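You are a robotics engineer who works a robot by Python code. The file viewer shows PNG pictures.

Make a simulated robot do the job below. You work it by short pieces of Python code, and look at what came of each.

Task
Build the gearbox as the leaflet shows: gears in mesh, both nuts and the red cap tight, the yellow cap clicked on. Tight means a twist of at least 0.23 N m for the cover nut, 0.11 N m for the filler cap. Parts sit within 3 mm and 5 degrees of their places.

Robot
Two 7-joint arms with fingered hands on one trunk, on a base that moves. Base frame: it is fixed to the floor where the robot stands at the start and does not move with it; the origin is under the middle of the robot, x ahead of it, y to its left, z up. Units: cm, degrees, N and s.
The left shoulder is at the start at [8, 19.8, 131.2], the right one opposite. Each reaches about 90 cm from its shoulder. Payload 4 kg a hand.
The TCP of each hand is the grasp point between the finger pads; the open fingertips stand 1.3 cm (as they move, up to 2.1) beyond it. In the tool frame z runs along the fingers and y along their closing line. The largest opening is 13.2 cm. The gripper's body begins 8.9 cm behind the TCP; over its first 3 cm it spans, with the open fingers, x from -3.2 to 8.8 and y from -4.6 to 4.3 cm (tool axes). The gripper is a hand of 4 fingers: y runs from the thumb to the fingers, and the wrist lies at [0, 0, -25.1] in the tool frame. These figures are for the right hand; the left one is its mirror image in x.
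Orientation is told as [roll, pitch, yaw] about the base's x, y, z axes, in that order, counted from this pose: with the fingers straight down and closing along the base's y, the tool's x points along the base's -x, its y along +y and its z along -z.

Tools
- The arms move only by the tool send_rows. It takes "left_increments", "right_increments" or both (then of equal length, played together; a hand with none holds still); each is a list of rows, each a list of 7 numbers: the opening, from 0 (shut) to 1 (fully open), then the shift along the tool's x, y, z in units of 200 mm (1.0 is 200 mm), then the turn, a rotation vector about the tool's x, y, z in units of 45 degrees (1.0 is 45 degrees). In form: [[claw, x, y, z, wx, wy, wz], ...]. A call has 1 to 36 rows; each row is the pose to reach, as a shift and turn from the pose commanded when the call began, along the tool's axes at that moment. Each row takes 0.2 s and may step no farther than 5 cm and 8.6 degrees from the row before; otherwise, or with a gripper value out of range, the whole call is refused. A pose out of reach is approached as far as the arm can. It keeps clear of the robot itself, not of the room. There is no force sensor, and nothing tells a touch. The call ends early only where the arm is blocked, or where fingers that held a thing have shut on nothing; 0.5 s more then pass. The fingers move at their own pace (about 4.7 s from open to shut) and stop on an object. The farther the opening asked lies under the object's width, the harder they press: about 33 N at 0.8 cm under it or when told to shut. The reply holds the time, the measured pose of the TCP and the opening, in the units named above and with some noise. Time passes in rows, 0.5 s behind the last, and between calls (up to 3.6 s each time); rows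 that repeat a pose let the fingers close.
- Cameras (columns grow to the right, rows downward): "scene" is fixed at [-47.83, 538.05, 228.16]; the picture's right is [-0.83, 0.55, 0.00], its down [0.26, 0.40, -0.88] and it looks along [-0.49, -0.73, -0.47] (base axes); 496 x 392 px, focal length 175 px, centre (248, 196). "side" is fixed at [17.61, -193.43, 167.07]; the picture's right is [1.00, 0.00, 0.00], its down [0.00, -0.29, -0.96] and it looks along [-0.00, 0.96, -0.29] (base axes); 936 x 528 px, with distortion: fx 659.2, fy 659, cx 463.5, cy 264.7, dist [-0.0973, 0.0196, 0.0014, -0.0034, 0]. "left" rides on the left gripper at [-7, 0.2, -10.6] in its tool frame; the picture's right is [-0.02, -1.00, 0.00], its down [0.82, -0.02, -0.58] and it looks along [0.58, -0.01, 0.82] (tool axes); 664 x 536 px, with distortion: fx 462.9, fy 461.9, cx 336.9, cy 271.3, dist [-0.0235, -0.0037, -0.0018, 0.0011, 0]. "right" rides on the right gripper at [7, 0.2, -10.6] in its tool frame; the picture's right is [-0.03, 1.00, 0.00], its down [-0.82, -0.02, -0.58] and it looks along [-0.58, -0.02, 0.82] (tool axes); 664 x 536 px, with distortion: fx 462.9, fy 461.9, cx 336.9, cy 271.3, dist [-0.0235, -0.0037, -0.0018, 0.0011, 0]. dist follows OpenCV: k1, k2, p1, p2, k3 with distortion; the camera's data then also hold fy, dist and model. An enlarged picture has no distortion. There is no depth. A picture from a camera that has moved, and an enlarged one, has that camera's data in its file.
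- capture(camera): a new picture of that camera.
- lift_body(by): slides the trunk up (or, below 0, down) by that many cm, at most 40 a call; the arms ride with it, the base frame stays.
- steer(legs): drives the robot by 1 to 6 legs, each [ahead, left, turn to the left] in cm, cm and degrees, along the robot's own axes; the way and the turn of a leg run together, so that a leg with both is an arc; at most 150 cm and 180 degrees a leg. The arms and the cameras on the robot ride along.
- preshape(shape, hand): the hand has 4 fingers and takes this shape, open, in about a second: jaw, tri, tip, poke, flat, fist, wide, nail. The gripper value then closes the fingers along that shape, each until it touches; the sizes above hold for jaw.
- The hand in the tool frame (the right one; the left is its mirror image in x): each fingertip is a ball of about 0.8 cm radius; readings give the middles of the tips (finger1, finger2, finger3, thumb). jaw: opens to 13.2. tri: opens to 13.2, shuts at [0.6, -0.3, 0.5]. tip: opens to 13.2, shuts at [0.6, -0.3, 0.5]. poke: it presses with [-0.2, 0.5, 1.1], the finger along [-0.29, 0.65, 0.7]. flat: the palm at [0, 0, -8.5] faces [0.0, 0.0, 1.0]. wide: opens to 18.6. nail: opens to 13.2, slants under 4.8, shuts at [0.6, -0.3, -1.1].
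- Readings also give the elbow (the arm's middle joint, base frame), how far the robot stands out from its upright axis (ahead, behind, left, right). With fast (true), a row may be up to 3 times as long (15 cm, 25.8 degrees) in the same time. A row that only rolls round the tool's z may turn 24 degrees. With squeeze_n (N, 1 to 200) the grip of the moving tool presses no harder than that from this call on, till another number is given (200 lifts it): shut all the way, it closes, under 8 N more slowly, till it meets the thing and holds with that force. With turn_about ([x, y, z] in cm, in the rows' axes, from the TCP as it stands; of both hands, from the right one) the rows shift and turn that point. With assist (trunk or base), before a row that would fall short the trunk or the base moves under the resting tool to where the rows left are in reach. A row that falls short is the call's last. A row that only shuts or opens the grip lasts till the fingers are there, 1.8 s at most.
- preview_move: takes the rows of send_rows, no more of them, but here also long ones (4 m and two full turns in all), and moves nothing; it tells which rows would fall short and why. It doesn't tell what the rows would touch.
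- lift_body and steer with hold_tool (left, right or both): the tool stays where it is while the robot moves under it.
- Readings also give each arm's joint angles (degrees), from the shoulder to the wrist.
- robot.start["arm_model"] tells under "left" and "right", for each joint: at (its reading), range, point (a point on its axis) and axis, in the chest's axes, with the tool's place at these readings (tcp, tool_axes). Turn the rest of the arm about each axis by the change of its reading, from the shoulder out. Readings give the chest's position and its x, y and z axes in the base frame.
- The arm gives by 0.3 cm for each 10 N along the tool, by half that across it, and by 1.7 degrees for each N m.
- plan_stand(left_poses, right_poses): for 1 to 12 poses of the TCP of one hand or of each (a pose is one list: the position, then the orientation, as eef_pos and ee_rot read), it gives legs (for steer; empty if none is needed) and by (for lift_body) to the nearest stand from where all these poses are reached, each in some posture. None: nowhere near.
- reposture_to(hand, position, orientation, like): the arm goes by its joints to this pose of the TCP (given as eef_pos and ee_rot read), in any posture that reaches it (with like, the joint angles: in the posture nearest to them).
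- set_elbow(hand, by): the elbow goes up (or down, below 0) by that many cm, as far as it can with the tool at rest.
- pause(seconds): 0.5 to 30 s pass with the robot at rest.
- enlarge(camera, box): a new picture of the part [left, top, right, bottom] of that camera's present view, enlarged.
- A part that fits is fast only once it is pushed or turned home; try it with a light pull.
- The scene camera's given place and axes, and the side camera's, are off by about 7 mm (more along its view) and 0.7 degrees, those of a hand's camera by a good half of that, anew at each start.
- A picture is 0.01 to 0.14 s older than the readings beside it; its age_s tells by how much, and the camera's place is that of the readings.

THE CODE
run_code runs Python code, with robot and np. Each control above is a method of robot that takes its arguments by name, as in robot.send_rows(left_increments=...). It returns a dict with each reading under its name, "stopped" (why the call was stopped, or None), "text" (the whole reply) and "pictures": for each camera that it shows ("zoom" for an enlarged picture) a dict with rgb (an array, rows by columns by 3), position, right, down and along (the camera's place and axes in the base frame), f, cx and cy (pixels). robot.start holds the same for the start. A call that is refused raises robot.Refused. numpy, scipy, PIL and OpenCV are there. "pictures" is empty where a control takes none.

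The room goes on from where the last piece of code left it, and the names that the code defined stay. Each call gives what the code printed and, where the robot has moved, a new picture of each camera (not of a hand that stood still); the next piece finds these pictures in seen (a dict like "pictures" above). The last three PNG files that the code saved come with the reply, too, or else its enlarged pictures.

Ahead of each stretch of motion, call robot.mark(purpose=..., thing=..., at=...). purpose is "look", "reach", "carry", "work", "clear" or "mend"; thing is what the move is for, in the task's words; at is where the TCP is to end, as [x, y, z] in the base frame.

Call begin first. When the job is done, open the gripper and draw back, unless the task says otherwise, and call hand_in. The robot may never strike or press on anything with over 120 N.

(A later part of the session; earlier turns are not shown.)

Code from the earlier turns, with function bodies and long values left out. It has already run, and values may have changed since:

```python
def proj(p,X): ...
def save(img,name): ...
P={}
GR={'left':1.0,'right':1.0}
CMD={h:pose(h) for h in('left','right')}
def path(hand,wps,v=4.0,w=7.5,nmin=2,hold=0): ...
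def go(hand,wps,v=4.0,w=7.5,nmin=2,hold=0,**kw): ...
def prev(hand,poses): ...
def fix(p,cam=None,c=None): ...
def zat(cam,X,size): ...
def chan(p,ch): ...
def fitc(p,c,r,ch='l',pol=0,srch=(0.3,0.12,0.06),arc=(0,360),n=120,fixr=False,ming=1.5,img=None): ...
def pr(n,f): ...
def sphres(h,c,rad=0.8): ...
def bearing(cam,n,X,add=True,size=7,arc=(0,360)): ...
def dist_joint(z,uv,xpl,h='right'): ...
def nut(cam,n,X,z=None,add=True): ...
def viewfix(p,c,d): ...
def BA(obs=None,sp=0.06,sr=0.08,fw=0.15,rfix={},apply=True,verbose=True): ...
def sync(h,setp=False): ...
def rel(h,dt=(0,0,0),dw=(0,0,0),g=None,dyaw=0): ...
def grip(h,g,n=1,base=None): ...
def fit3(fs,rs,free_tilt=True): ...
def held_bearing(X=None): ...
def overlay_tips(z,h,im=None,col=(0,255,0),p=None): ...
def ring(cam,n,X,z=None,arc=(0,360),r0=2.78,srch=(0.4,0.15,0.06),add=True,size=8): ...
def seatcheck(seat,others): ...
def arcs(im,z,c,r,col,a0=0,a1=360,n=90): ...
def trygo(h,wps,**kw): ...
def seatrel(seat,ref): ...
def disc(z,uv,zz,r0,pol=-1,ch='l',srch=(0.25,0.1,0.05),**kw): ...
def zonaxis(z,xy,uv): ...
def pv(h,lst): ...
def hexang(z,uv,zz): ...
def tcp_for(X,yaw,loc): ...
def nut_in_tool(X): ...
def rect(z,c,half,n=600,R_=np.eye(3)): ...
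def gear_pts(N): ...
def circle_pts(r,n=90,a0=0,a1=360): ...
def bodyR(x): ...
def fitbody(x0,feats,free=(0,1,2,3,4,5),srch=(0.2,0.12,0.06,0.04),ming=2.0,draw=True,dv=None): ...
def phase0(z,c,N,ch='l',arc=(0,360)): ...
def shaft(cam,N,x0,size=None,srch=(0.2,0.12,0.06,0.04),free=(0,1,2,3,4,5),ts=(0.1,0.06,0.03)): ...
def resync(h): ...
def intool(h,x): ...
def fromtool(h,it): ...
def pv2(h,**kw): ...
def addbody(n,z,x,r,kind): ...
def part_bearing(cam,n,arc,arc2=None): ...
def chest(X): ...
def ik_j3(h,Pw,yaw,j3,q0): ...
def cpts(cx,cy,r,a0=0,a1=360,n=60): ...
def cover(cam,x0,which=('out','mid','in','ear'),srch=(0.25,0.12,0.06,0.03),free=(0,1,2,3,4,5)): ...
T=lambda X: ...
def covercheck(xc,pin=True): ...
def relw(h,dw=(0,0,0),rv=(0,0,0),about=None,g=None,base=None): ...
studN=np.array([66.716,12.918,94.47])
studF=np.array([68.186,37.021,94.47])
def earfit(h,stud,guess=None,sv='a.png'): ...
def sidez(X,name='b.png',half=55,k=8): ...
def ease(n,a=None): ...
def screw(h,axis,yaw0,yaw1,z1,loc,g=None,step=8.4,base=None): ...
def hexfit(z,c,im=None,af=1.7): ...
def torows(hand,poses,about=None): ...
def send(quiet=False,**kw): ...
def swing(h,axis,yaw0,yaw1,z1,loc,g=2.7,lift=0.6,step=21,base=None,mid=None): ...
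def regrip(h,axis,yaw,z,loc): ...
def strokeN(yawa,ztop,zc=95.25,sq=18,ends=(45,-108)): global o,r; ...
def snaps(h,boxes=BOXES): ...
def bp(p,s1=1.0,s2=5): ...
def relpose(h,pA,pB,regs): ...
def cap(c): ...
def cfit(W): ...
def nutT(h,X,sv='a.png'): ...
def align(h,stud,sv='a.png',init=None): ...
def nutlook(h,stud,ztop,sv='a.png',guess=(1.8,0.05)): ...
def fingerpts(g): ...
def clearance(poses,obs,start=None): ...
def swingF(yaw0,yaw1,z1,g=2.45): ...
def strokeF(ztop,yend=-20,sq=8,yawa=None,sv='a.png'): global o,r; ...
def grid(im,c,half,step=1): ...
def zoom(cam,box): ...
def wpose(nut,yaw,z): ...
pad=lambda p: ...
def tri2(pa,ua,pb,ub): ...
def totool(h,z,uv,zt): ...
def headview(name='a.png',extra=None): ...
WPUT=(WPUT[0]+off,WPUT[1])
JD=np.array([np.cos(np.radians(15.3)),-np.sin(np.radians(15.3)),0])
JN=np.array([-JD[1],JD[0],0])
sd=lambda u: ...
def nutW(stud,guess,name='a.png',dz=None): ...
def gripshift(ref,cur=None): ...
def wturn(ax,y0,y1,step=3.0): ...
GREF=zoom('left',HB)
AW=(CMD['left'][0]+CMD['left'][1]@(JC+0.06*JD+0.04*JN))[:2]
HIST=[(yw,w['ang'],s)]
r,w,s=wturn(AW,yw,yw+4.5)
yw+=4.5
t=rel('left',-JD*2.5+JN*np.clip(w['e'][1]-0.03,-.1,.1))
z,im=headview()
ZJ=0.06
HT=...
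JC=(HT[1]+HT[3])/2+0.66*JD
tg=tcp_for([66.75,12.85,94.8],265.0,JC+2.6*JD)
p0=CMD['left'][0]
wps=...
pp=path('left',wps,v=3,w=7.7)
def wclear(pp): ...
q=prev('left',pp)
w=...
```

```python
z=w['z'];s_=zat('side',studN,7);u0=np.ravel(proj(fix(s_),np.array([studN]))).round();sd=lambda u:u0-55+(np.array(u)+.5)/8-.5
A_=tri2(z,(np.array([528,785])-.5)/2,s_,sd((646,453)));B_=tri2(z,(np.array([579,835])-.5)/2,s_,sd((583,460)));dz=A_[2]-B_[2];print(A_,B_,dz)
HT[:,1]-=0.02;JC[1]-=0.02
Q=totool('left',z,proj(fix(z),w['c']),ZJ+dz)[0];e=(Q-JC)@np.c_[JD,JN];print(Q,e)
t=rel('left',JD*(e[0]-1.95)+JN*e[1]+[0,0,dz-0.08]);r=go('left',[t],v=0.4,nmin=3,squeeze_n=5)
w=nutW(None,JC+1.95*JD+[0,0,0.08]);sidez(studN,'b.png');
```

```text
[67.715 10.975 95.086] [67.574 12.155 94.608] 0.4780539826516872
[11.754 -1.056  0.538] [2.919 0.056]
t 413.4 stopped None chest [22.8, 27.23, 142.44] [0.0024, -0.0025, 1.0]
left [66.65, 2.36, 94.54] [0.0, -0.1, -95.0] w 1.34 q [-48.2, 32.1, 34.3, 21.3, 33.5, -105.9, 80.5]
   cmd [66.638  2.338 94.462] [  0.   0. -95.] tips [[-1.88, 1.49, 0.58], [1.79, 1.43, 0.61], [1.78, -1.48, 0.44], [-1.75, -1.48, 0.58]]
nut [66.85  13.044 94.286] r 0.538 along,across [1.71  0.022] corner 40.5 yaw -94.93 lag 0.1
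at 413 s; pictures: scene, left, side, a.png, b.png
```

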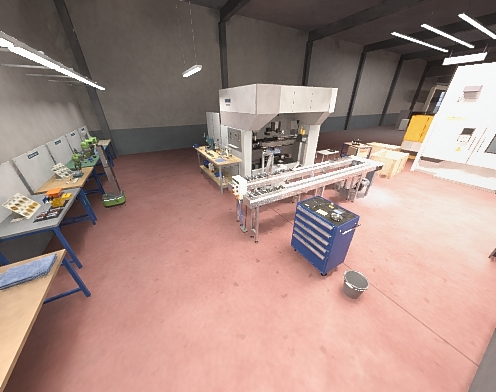

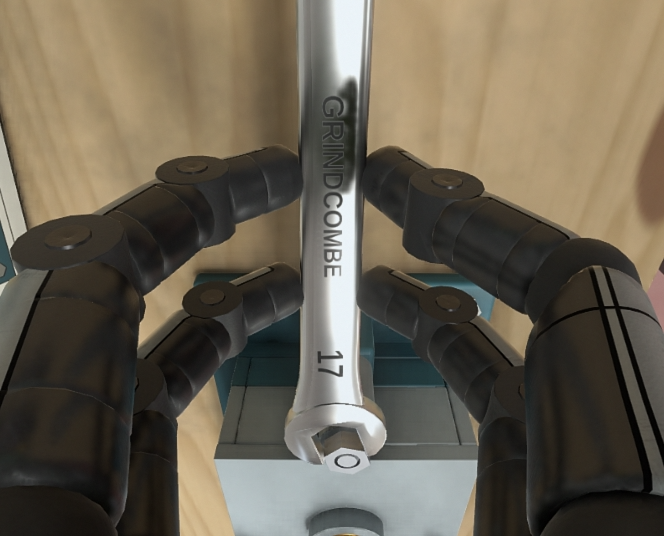

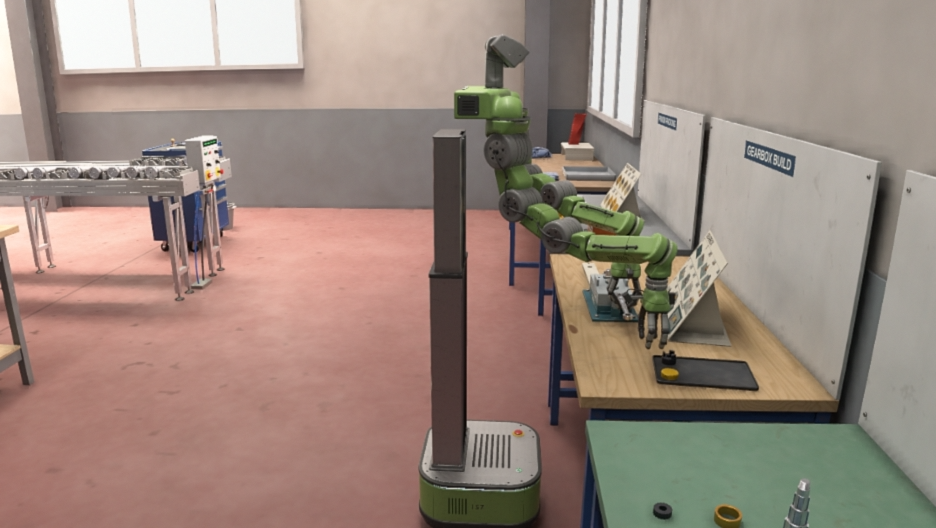

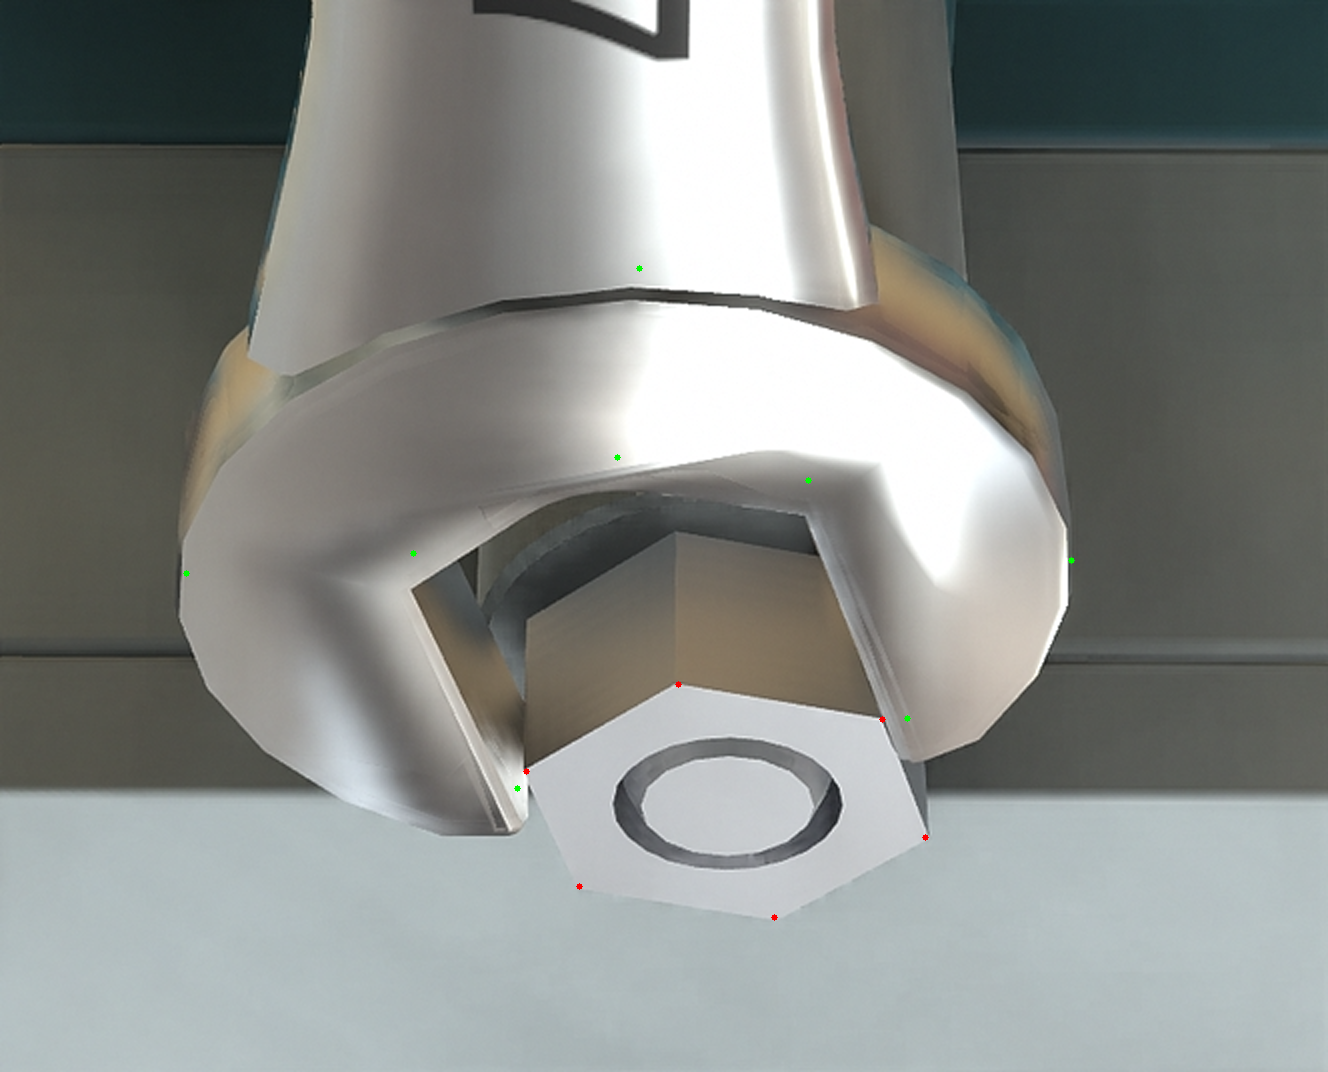

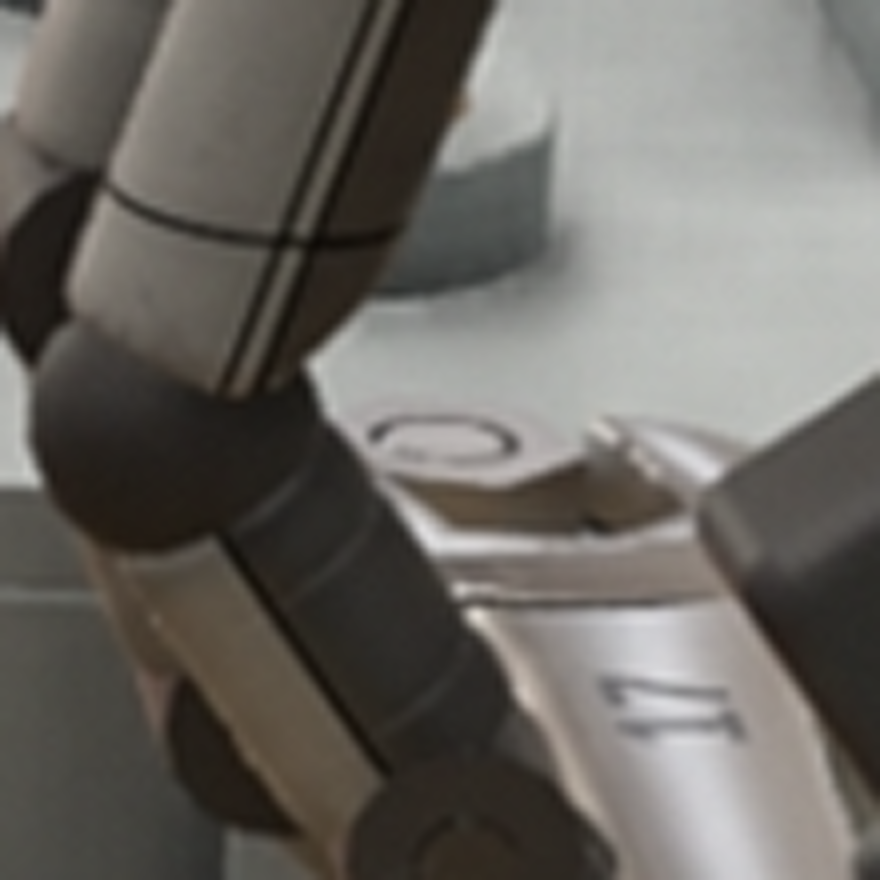

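```python
t1=rel('left',JD*0.1+JN*0.07+[0,0,0.02]);t=rel('left',JD*1.55+JN*0.04+[0,0,0.08]);WT='first nut, with the wrench';robot.mark(purpose='work',thing=WT,at=[float(x) for x in t[0]])
r=go('left',[t1,t],v=0.4,nmin=3,squeeze_n=5)
w=nutW(None,JC+0.2*JD+[0,0,0.0]);print(gripshift(GREF));sidez(studN,'b.png');
```

```text
t 415.0 stopped None chest [22.79, 27.26, 142.44] [0.0024, -0.0022, 1.0]
left [66.38, 3.84, 94.67] [0.1, -0.1, -95.0] w 1.43 q [-47.5, 26.4, 39.6, 23.4, 34.6, -108.3, 80.9]
   cmd [66.4    3.87  94.382] [  0.   0. -95.] tips [[-1.88, 1.49, 0.58], [1.79, 1.55, 0.56], [1.78, -1.52, 0.42], [-1.87, -1.46, 0.5]]
nut [66.889 12.926 94.509] r 0.533 along,across [0.003 0.072] corner 40.5 yaw -95.03 lag 0.2
[ 0.     0.012 -0.003 -0.031  0.019 -0.023]
at 415 s; pictures: scene, left, side, a.png, b.png
```

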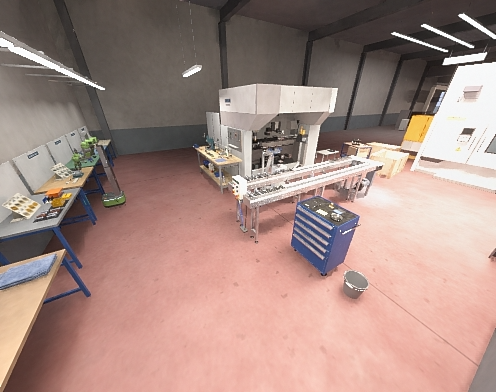

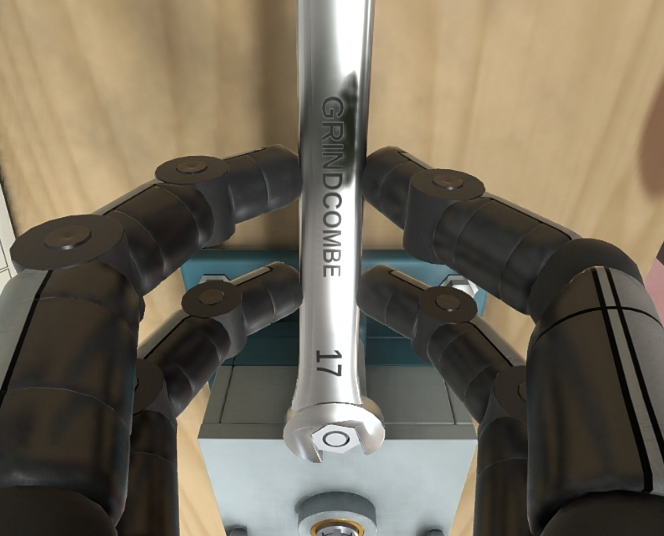

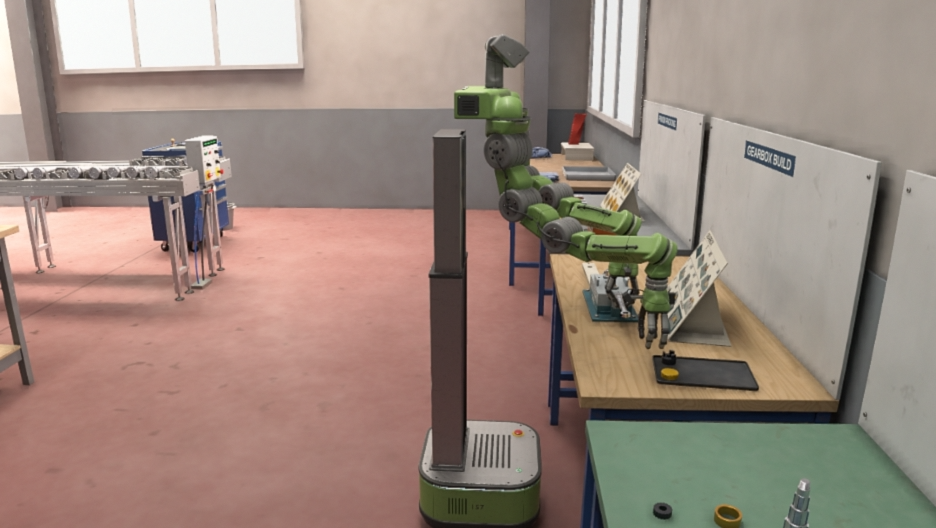

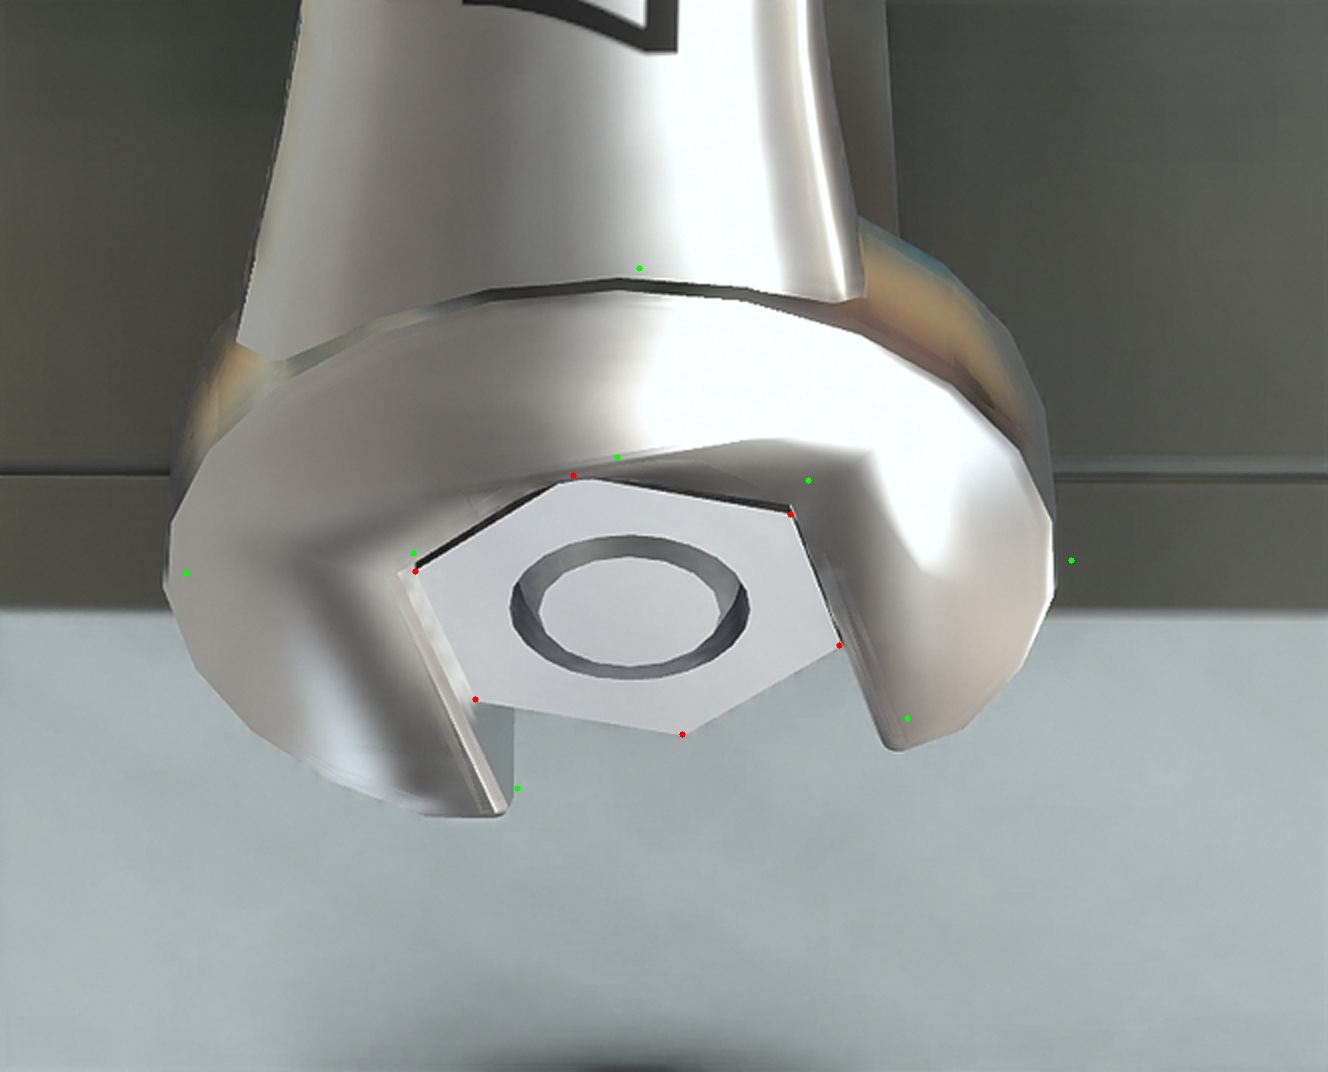

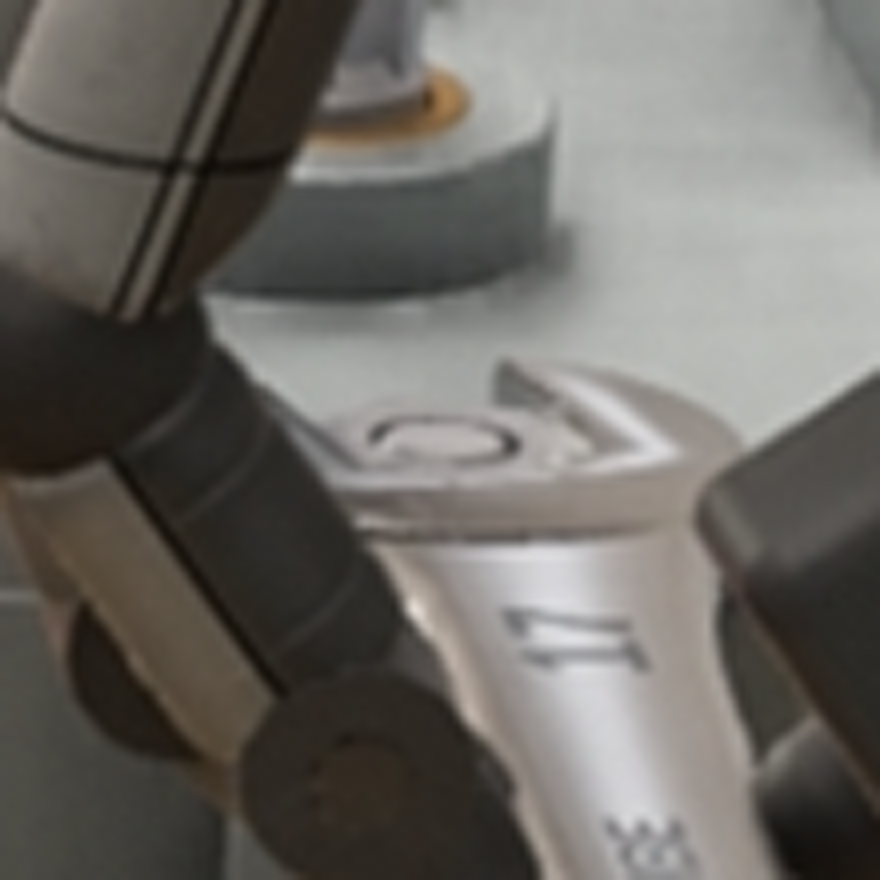

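```python
AW=(CMD['left'][0]+CMD['left'][1]@(JC+0.0*JD+0.04*JN))[:2];yw=265.;H2=[]
r,w,s=wturn(AW,yw,yw-11);yw-=11;H2.append((yw,w['ang'],s))
while not r['stopped'] and s[0]<0.225 and yw>205:
    d=float(np.clip(np.round((0.25-s[0])/0.0055*0.8),3,14));s0=s[0]
    r,w,s=wturn(AW,yw,yw-d);yw-=d;H2.append((yw,w['ang'],s))
    if s[0]-s0>0.012*d+0.02 or s[0]<s0-0.03: print('odd');break
sidez(studN,'b.png');
```

```text
nut [66.83  13.138 94.344] r 0.539 along,across [ 0.207 -0.03 ] corner 34.0 yaw -105.91 lag 4.6
   cmd yaw 254.0 shift [ 0.086  0.049  0.058 -0.017  0.013 -0.011] chest [0.0028, -0.0021, 1.0] j7 72.3
nut [66.844 12.971 94.257] r 0.537 along,across [ 0.146 -0.073] corner 20.0 yaw -119.75 lag 4.4
   cmd yaw 240.0 shift [0.15  0.094 0.107 0.047 0.03  0.013] chest [0.0029, -0.0025, 1.0] j7 61.2
nut [66.768 12.943 94.297] r 0.535 along,across [ 0.081 -0.16 ] corner 7.0 yaw -133.66 lag 5.4
   cmd yaw 226.0 shift [0.245 0.155 0.182 0.101 0.04  0.043] chest [0.0032, -0.0028, 1.0] j7 49.9
at 420 s; pictures: scene, left, side, a.png, b.png
```

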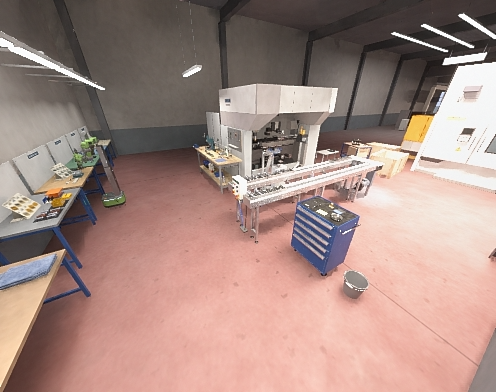

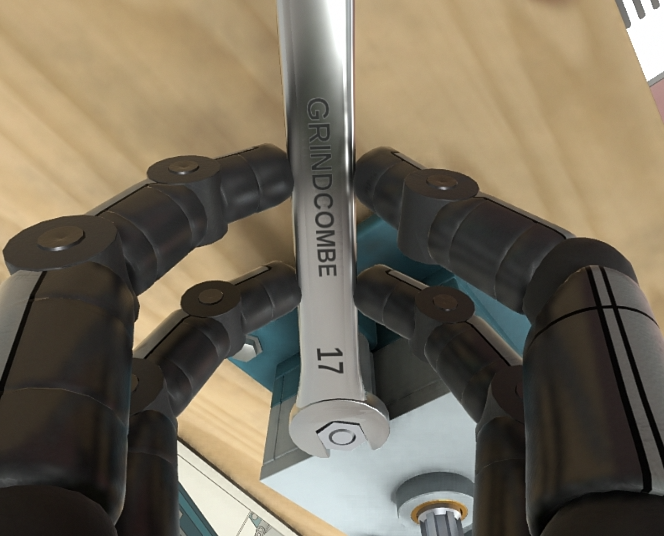

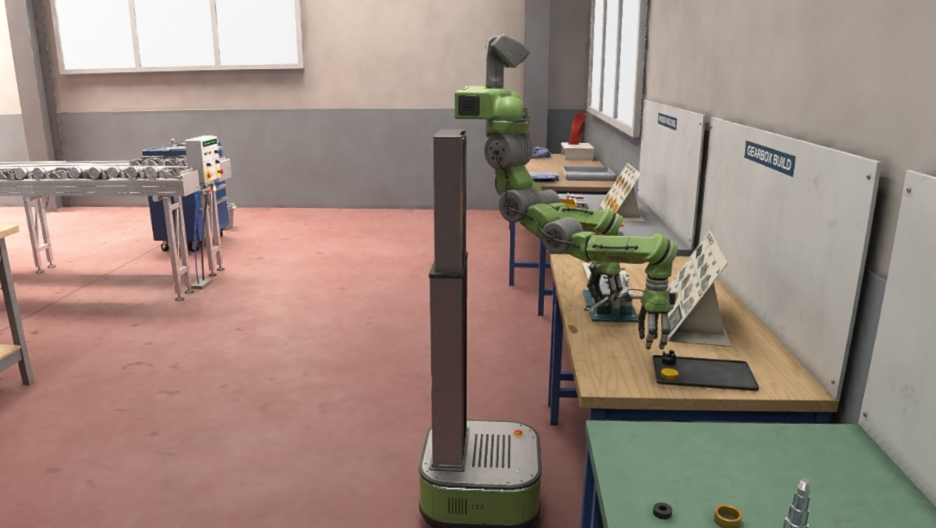

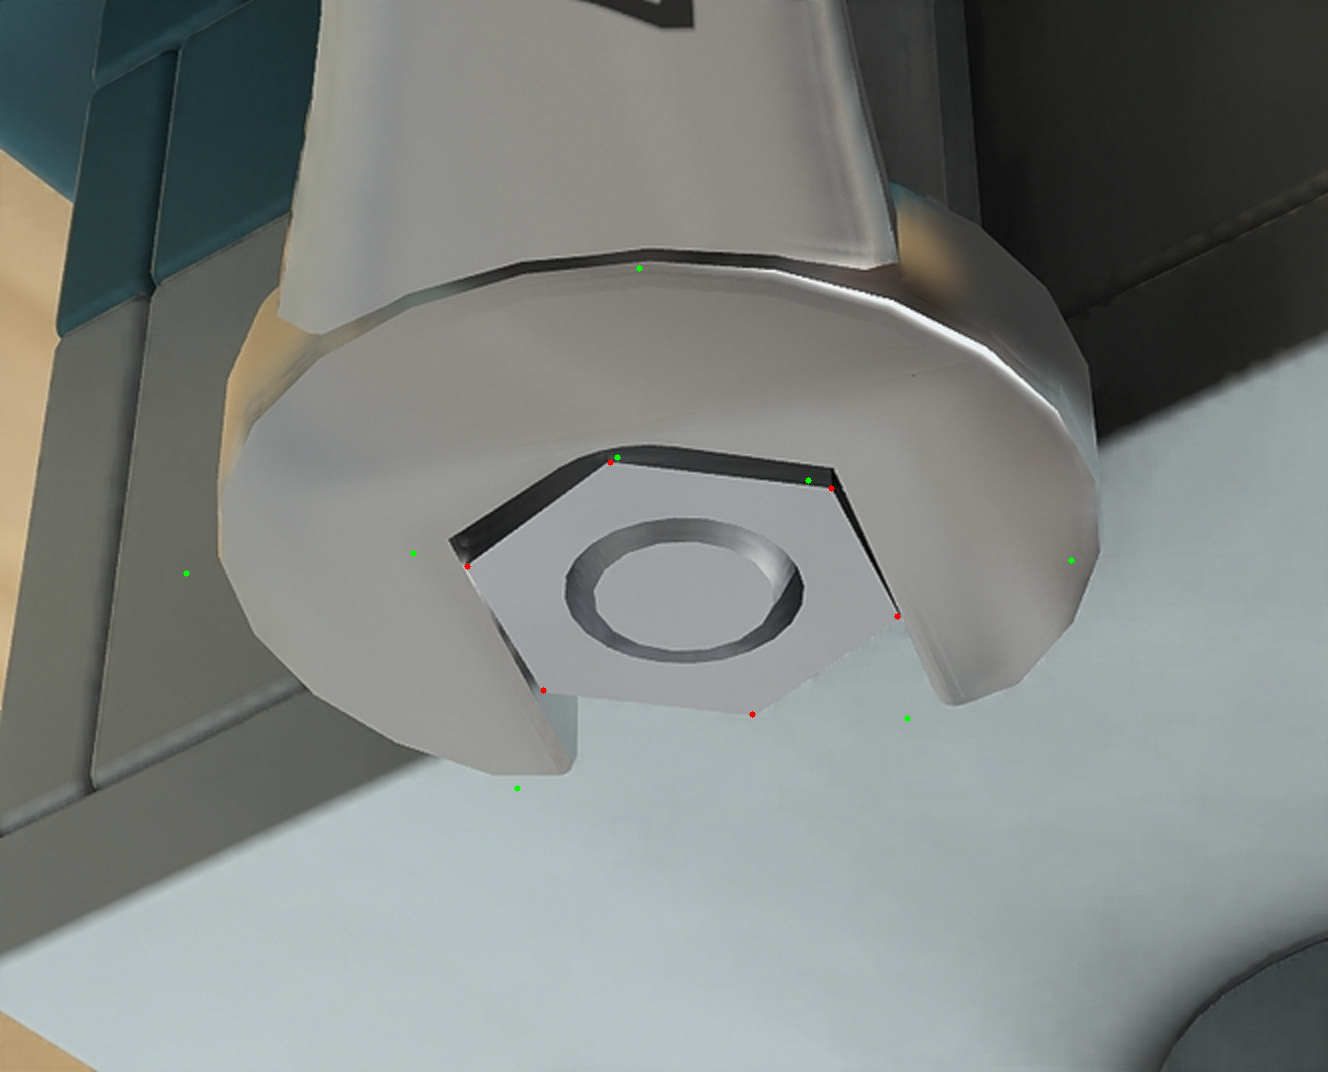

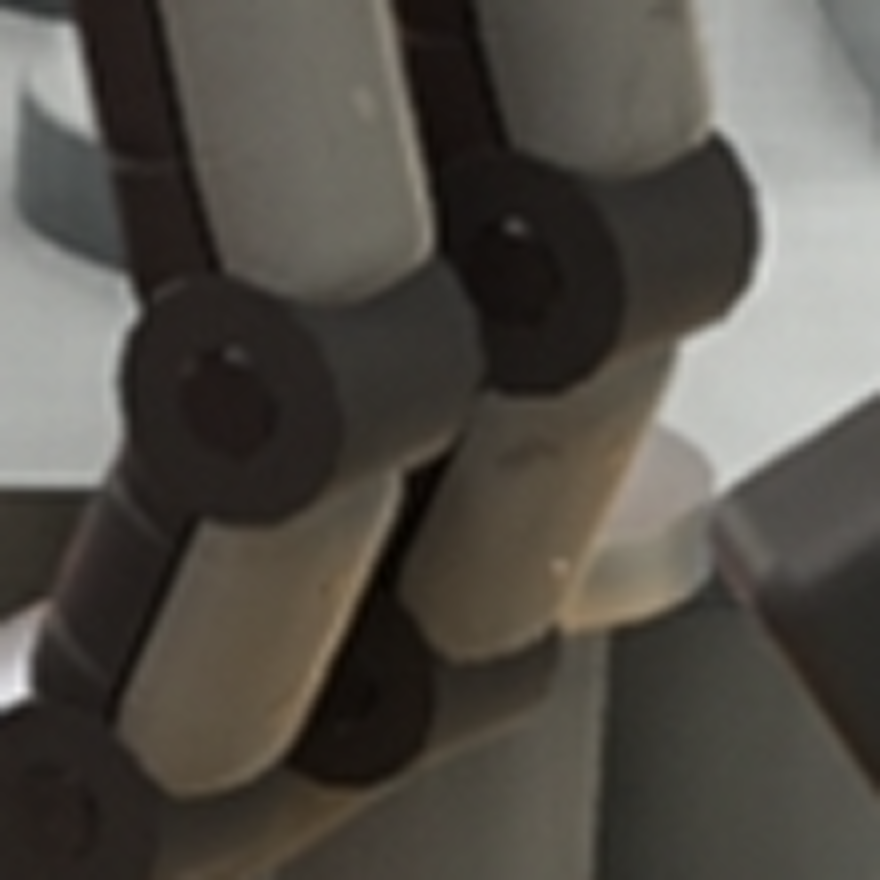

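```python
p1=screw('left',AW,yw,yw+5,CMD['left'][0][2],JC,g=0,step=3);sv=CMD['left'];CMD['left']=p1[-1][:2]
p2=path('left',[rel('left',-JD*2.6+JN*0.02)],v=0.7,nmin=3);CMD['left']=sv;yw+=5
robot.mark(purpose='carry',thing='wrench',at=[float(x) for x in WPUT[0]])
r=send(left=p1+p2,squeeze_n=5);w=nutW(None,JC+2.6*JD+[0,0,0.1]);print(gripshift(GREF),WPUT[0])
```

```text
t 421.8 stopped None chest [22.75, 27.22, 142.38] [0.0022, -0.0025, 1.0]
left [60.29, 3.23, 94.47] [-0.2, -0.1, -129.2] w 1.3 q [-53.0, 15.7, 47.0, 30.5, 37.7, -114.0, 55.1]
   cmd [60.5    3.259 94.382] [   0.    0. -129.] tips [[-1.86, 1.41, 0.52], [1.77, 1.43, 0.55], [1.85, -1.46, 0.44], [-1.8, -1.4, 0.61]]
nut [66.897 13.036 94.157] r 0.539 along,across [2.825 0.027] corner 8.0 yaw -129.11 lag 1.8
[-0.031 -0.039 -0.014 -0.031 -0.038 -0.027] [79.76 61.69 87.32]
at 422 s; pictures: scene, left, side, a.png
```

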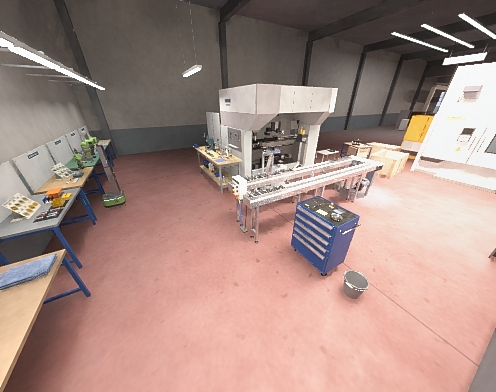

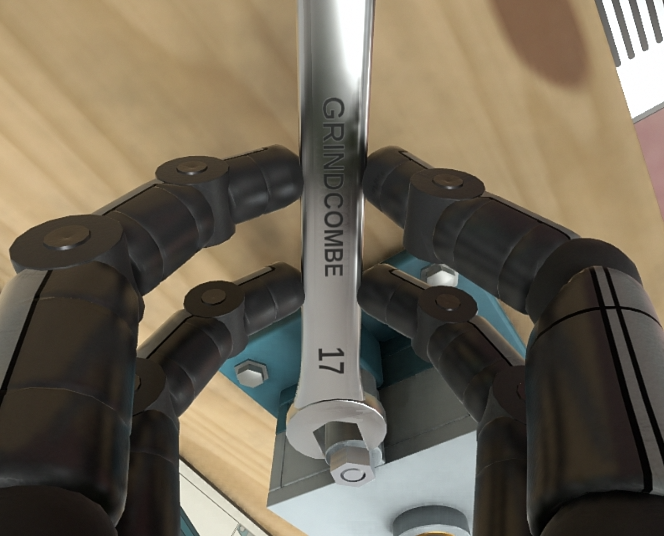

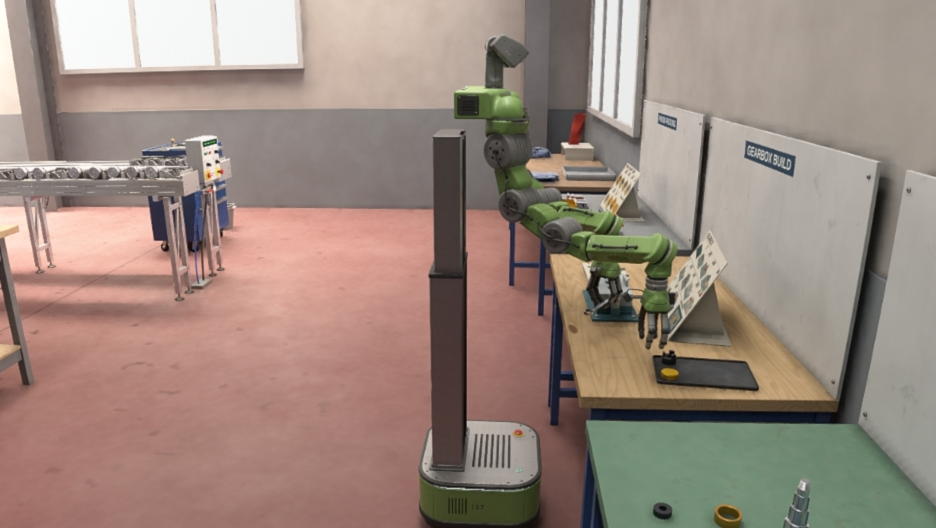

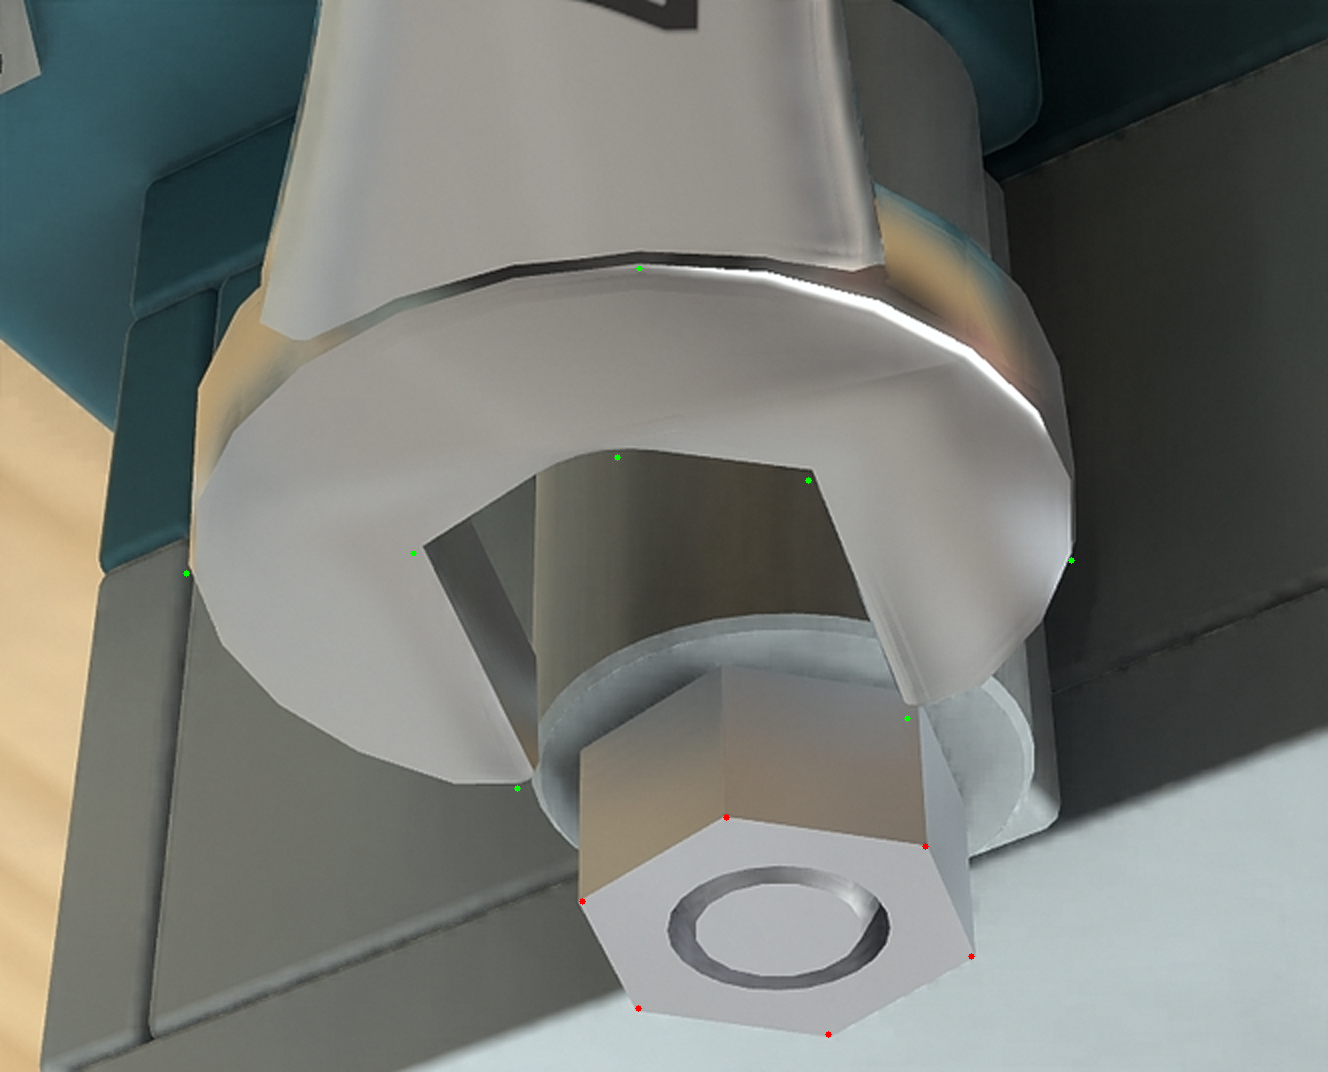

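```python
resync('right');pr0=cap('right');zy=zat('right',[72.8,-30.8,86.5],8);P['yel7']=zy
c=np.array([72.8,-30.8,86.1]);ims=[grid(rect(p,c,7,700),c,7) for p in(pr0,P['R2'])]
save(np.hstack(ims),'a.png');save(np.hstack([zy['rgb'],P['yel2']['rgb'],P['yel5']['rgb']]),'b.png');sidez([72.8,-30.8,86.3],'c.png',half=65,k=7);
```

```text
sync right cam [ 68.05  -27.155  95.12 ] [-0.119 -0.162 -0.022] read [ 67.99 -27.09  94.91] cam-cmd [ 0.494 -0.06  -0.285]
cmd now [ 68.02  -27.122  95.015] [-0.109 -0.131 -0.061]
at 422 s; pictures: a.png, b.png, c.png
```

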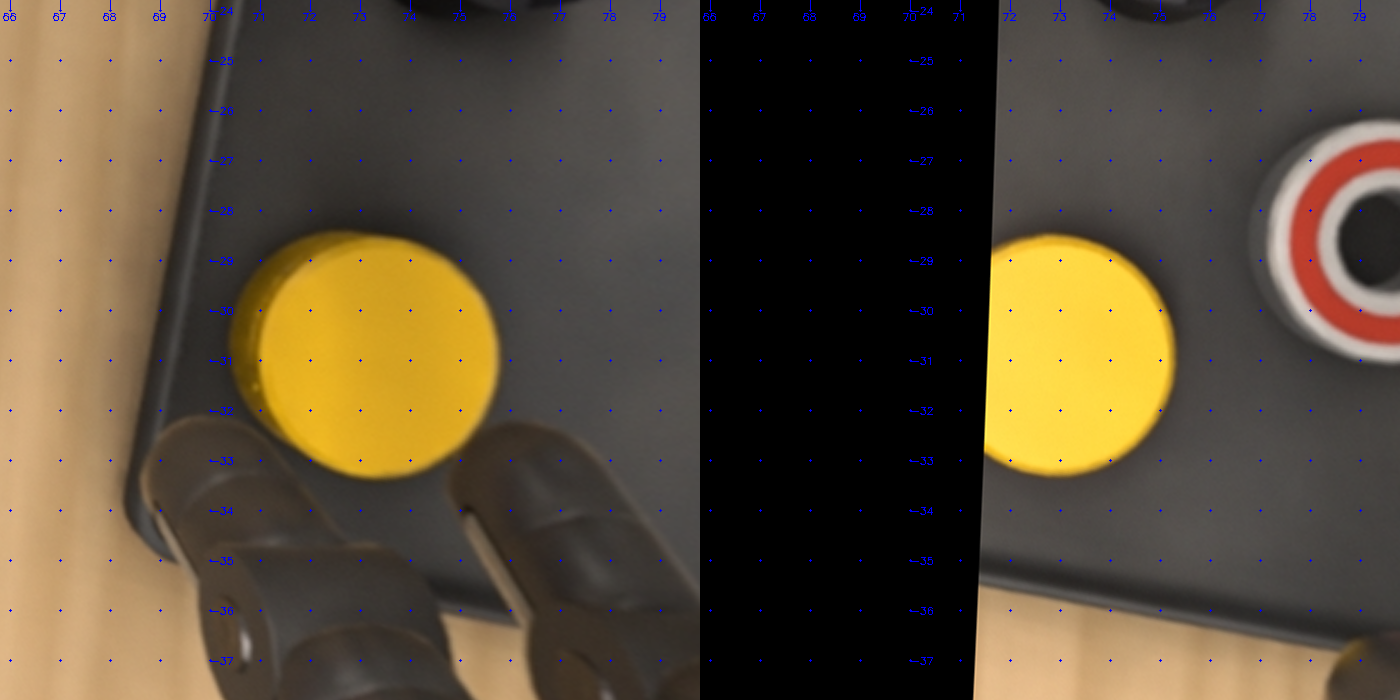

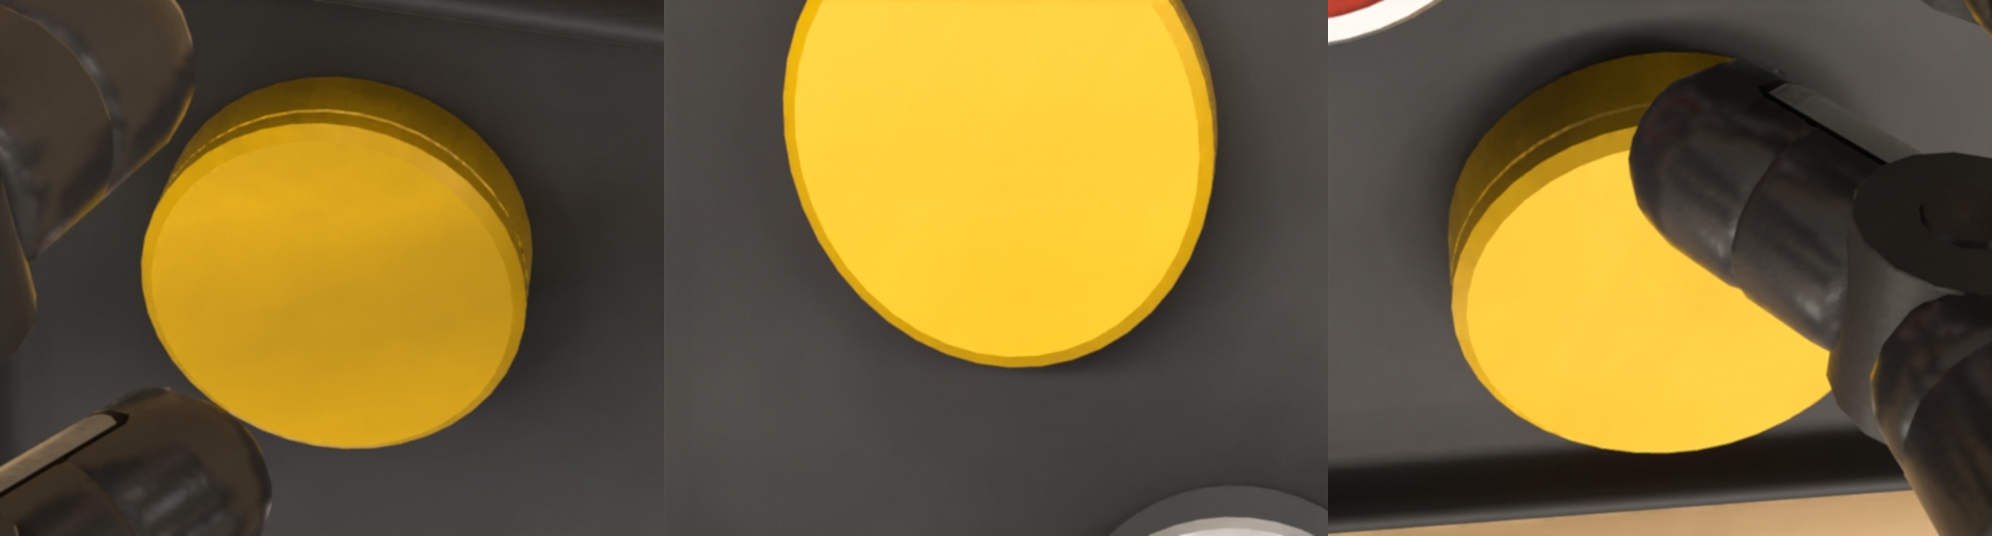

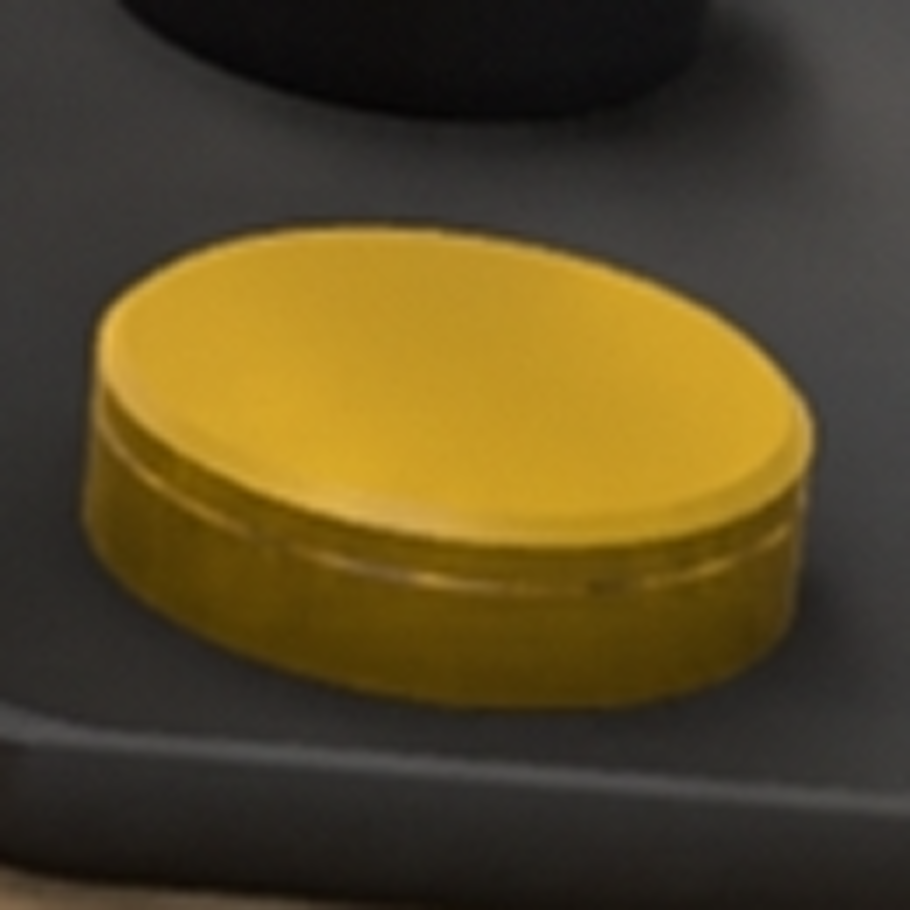

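```python
im=zy['rgb'].copy();fb=fitc(zy,[72.95,-30.85,85.5],2.3,'l',-1,srch=(0.25,0.08,0.04),img=im,arc=(100,230));pr('bottom',fb)
ft=fitc(zy,[72.95,-30.85,86.62],2.3,'l',-1,srch=(0.2,0.08,0.04),img=im,arc=(60,280));pr('shoulder',ft);save(im,'c.png')
YC=np.r_[(fb['c'][:2]+ft['c'][:2])/2,86.75]
p0=CMD['left'][0];WP=np.array([80.02,62.15,87.32])
pl_=path('left',[(p0+[0.2,0,3],229,0),((63,8,100.3),215,0),((72,30,100.5),160,0),((79,56,98),100,0),(WP+[0,-0.3,4],88,0),(WP+[0,0,1.2],86.2,0)],v=3.2,w=7.5)
pr_=path('right',[(YC+[-1,0.8,5],-8,4.8),(YC+[0,0,2.4],-10.5,4.7)],v=1.2);pr_=[(CMD['right'][0],CMD['right'][1],GR['right'])]*(len(pl_)-len(pr_))+pr_
print(len(pl_),wclear(pl_));q=robot.preview_move(left_increments=torows('left',pl_),right_increments=torows('right',pr_));print(q['text'][:400])
prev('right',[pr_[-1],(YC+[0,0,0.2],pr_[-1][1],.3)])
if 'every row is in reach' in q['text'] and min(wclear(pl_).values())>1:
    robot.mark(purpose='carry',thing='wrench',at=[float(x) for x in WP]);r=send(left=pl_,right=pr_,squeeze_n=5)
    a,b,_=sync('left');P['w8h']=zoom('left',[180,0,520,400]);c=np.array([80,62,86.6]);save(np.hstack([grid(rect(p,c,7,840),c,7)[:,200:640] for p in(P['w2h'],P['w8h'])]),'a.png')
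```

```text
bottom [ 73.011 -30.802  85.5  ] r 2.313 rms 0.0024 n 120
shoulder [ 73.067 -30.823  86.62 ] r 2.325 rms 0.0027 n 118
24 {'leaf': np.float64(10.2), 'cover': np.float64(5.0), 'out': np.float64(2.0), 'tab': np.float64(3.4), 'in': np.float64(2.7)}
every row is in reach
left fingertips at the last pose, as now bent (base frame): [[78.6, 64.0, 88.1], [78.4, 60.4, 88.1], [81.4, 60.2, 88.1], [81.5, 63.8, 88.0]]
right fingertips at the last pose, as now bent (base frame): [[71.7, -27.1, 88.7], [75.3, -27.8, 88.7], [74.0, -34.5, 88.7], [70.5, -33.7, 88.7]]
2 rows right hand would fall short: row 2 (row 2: the arm is stretched; short by 1.0 cm and 0.0 degrees; the last pose is in reach with the trunk moved by -15.0 cm; with assist the robot looks for a place from which the rows are in reach)
right fingertips at the last pose, as now bent (base frame): [[71.7, -27.1, 86.5], [75.3, -27.8, 86.5], [74.0, -34.5, 86.5], [70.5, -33.7, 86.5]]
t 427.8 stopped None chest [22.83, 27.51, 141.97] [0.003, -0.0007, 1.0]
left [79.91, 61.94, 88.48] [0.0, 0.0, 86.2] w 1.43 q [21.3, 23.7, 12.8, 57.5, 38.3, -115.2, -163.1]
   cmd [80.02 62.15 88.52] [ 0.   0.  86.2] tips [[-1.86, 1.41, 0.52], [1.77, 1.43, 0.55], [1.85, -1.46, 0.44], [-1.77, -1.39, 0.52]]
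right [72.96, -30.86, 88.97] [0.0, 0.0, -10.6] w 4.7 q [37.6, 50.6, 7.1, 18.1, 153.5, 90.0, 32.6]
   cmd [ 73.039 -30.813  89.15 ] [  0.    0.  -10.5] tips [[1.84, 3.2, 0.5], [-1.71, 3.19, 0.6], [-1.73, -3.21, 0.54], [1.74, -3.16, 0.51]]
sync left cam [80.121 61.929 88.556] [ 0.193 -0.026 86.366] read [79.91 61.94 88.48] cam-cmd [ 0.101 -0.221  0.036]
at 428 s; pictures: scene, right, left, side, c.png, a.png
```

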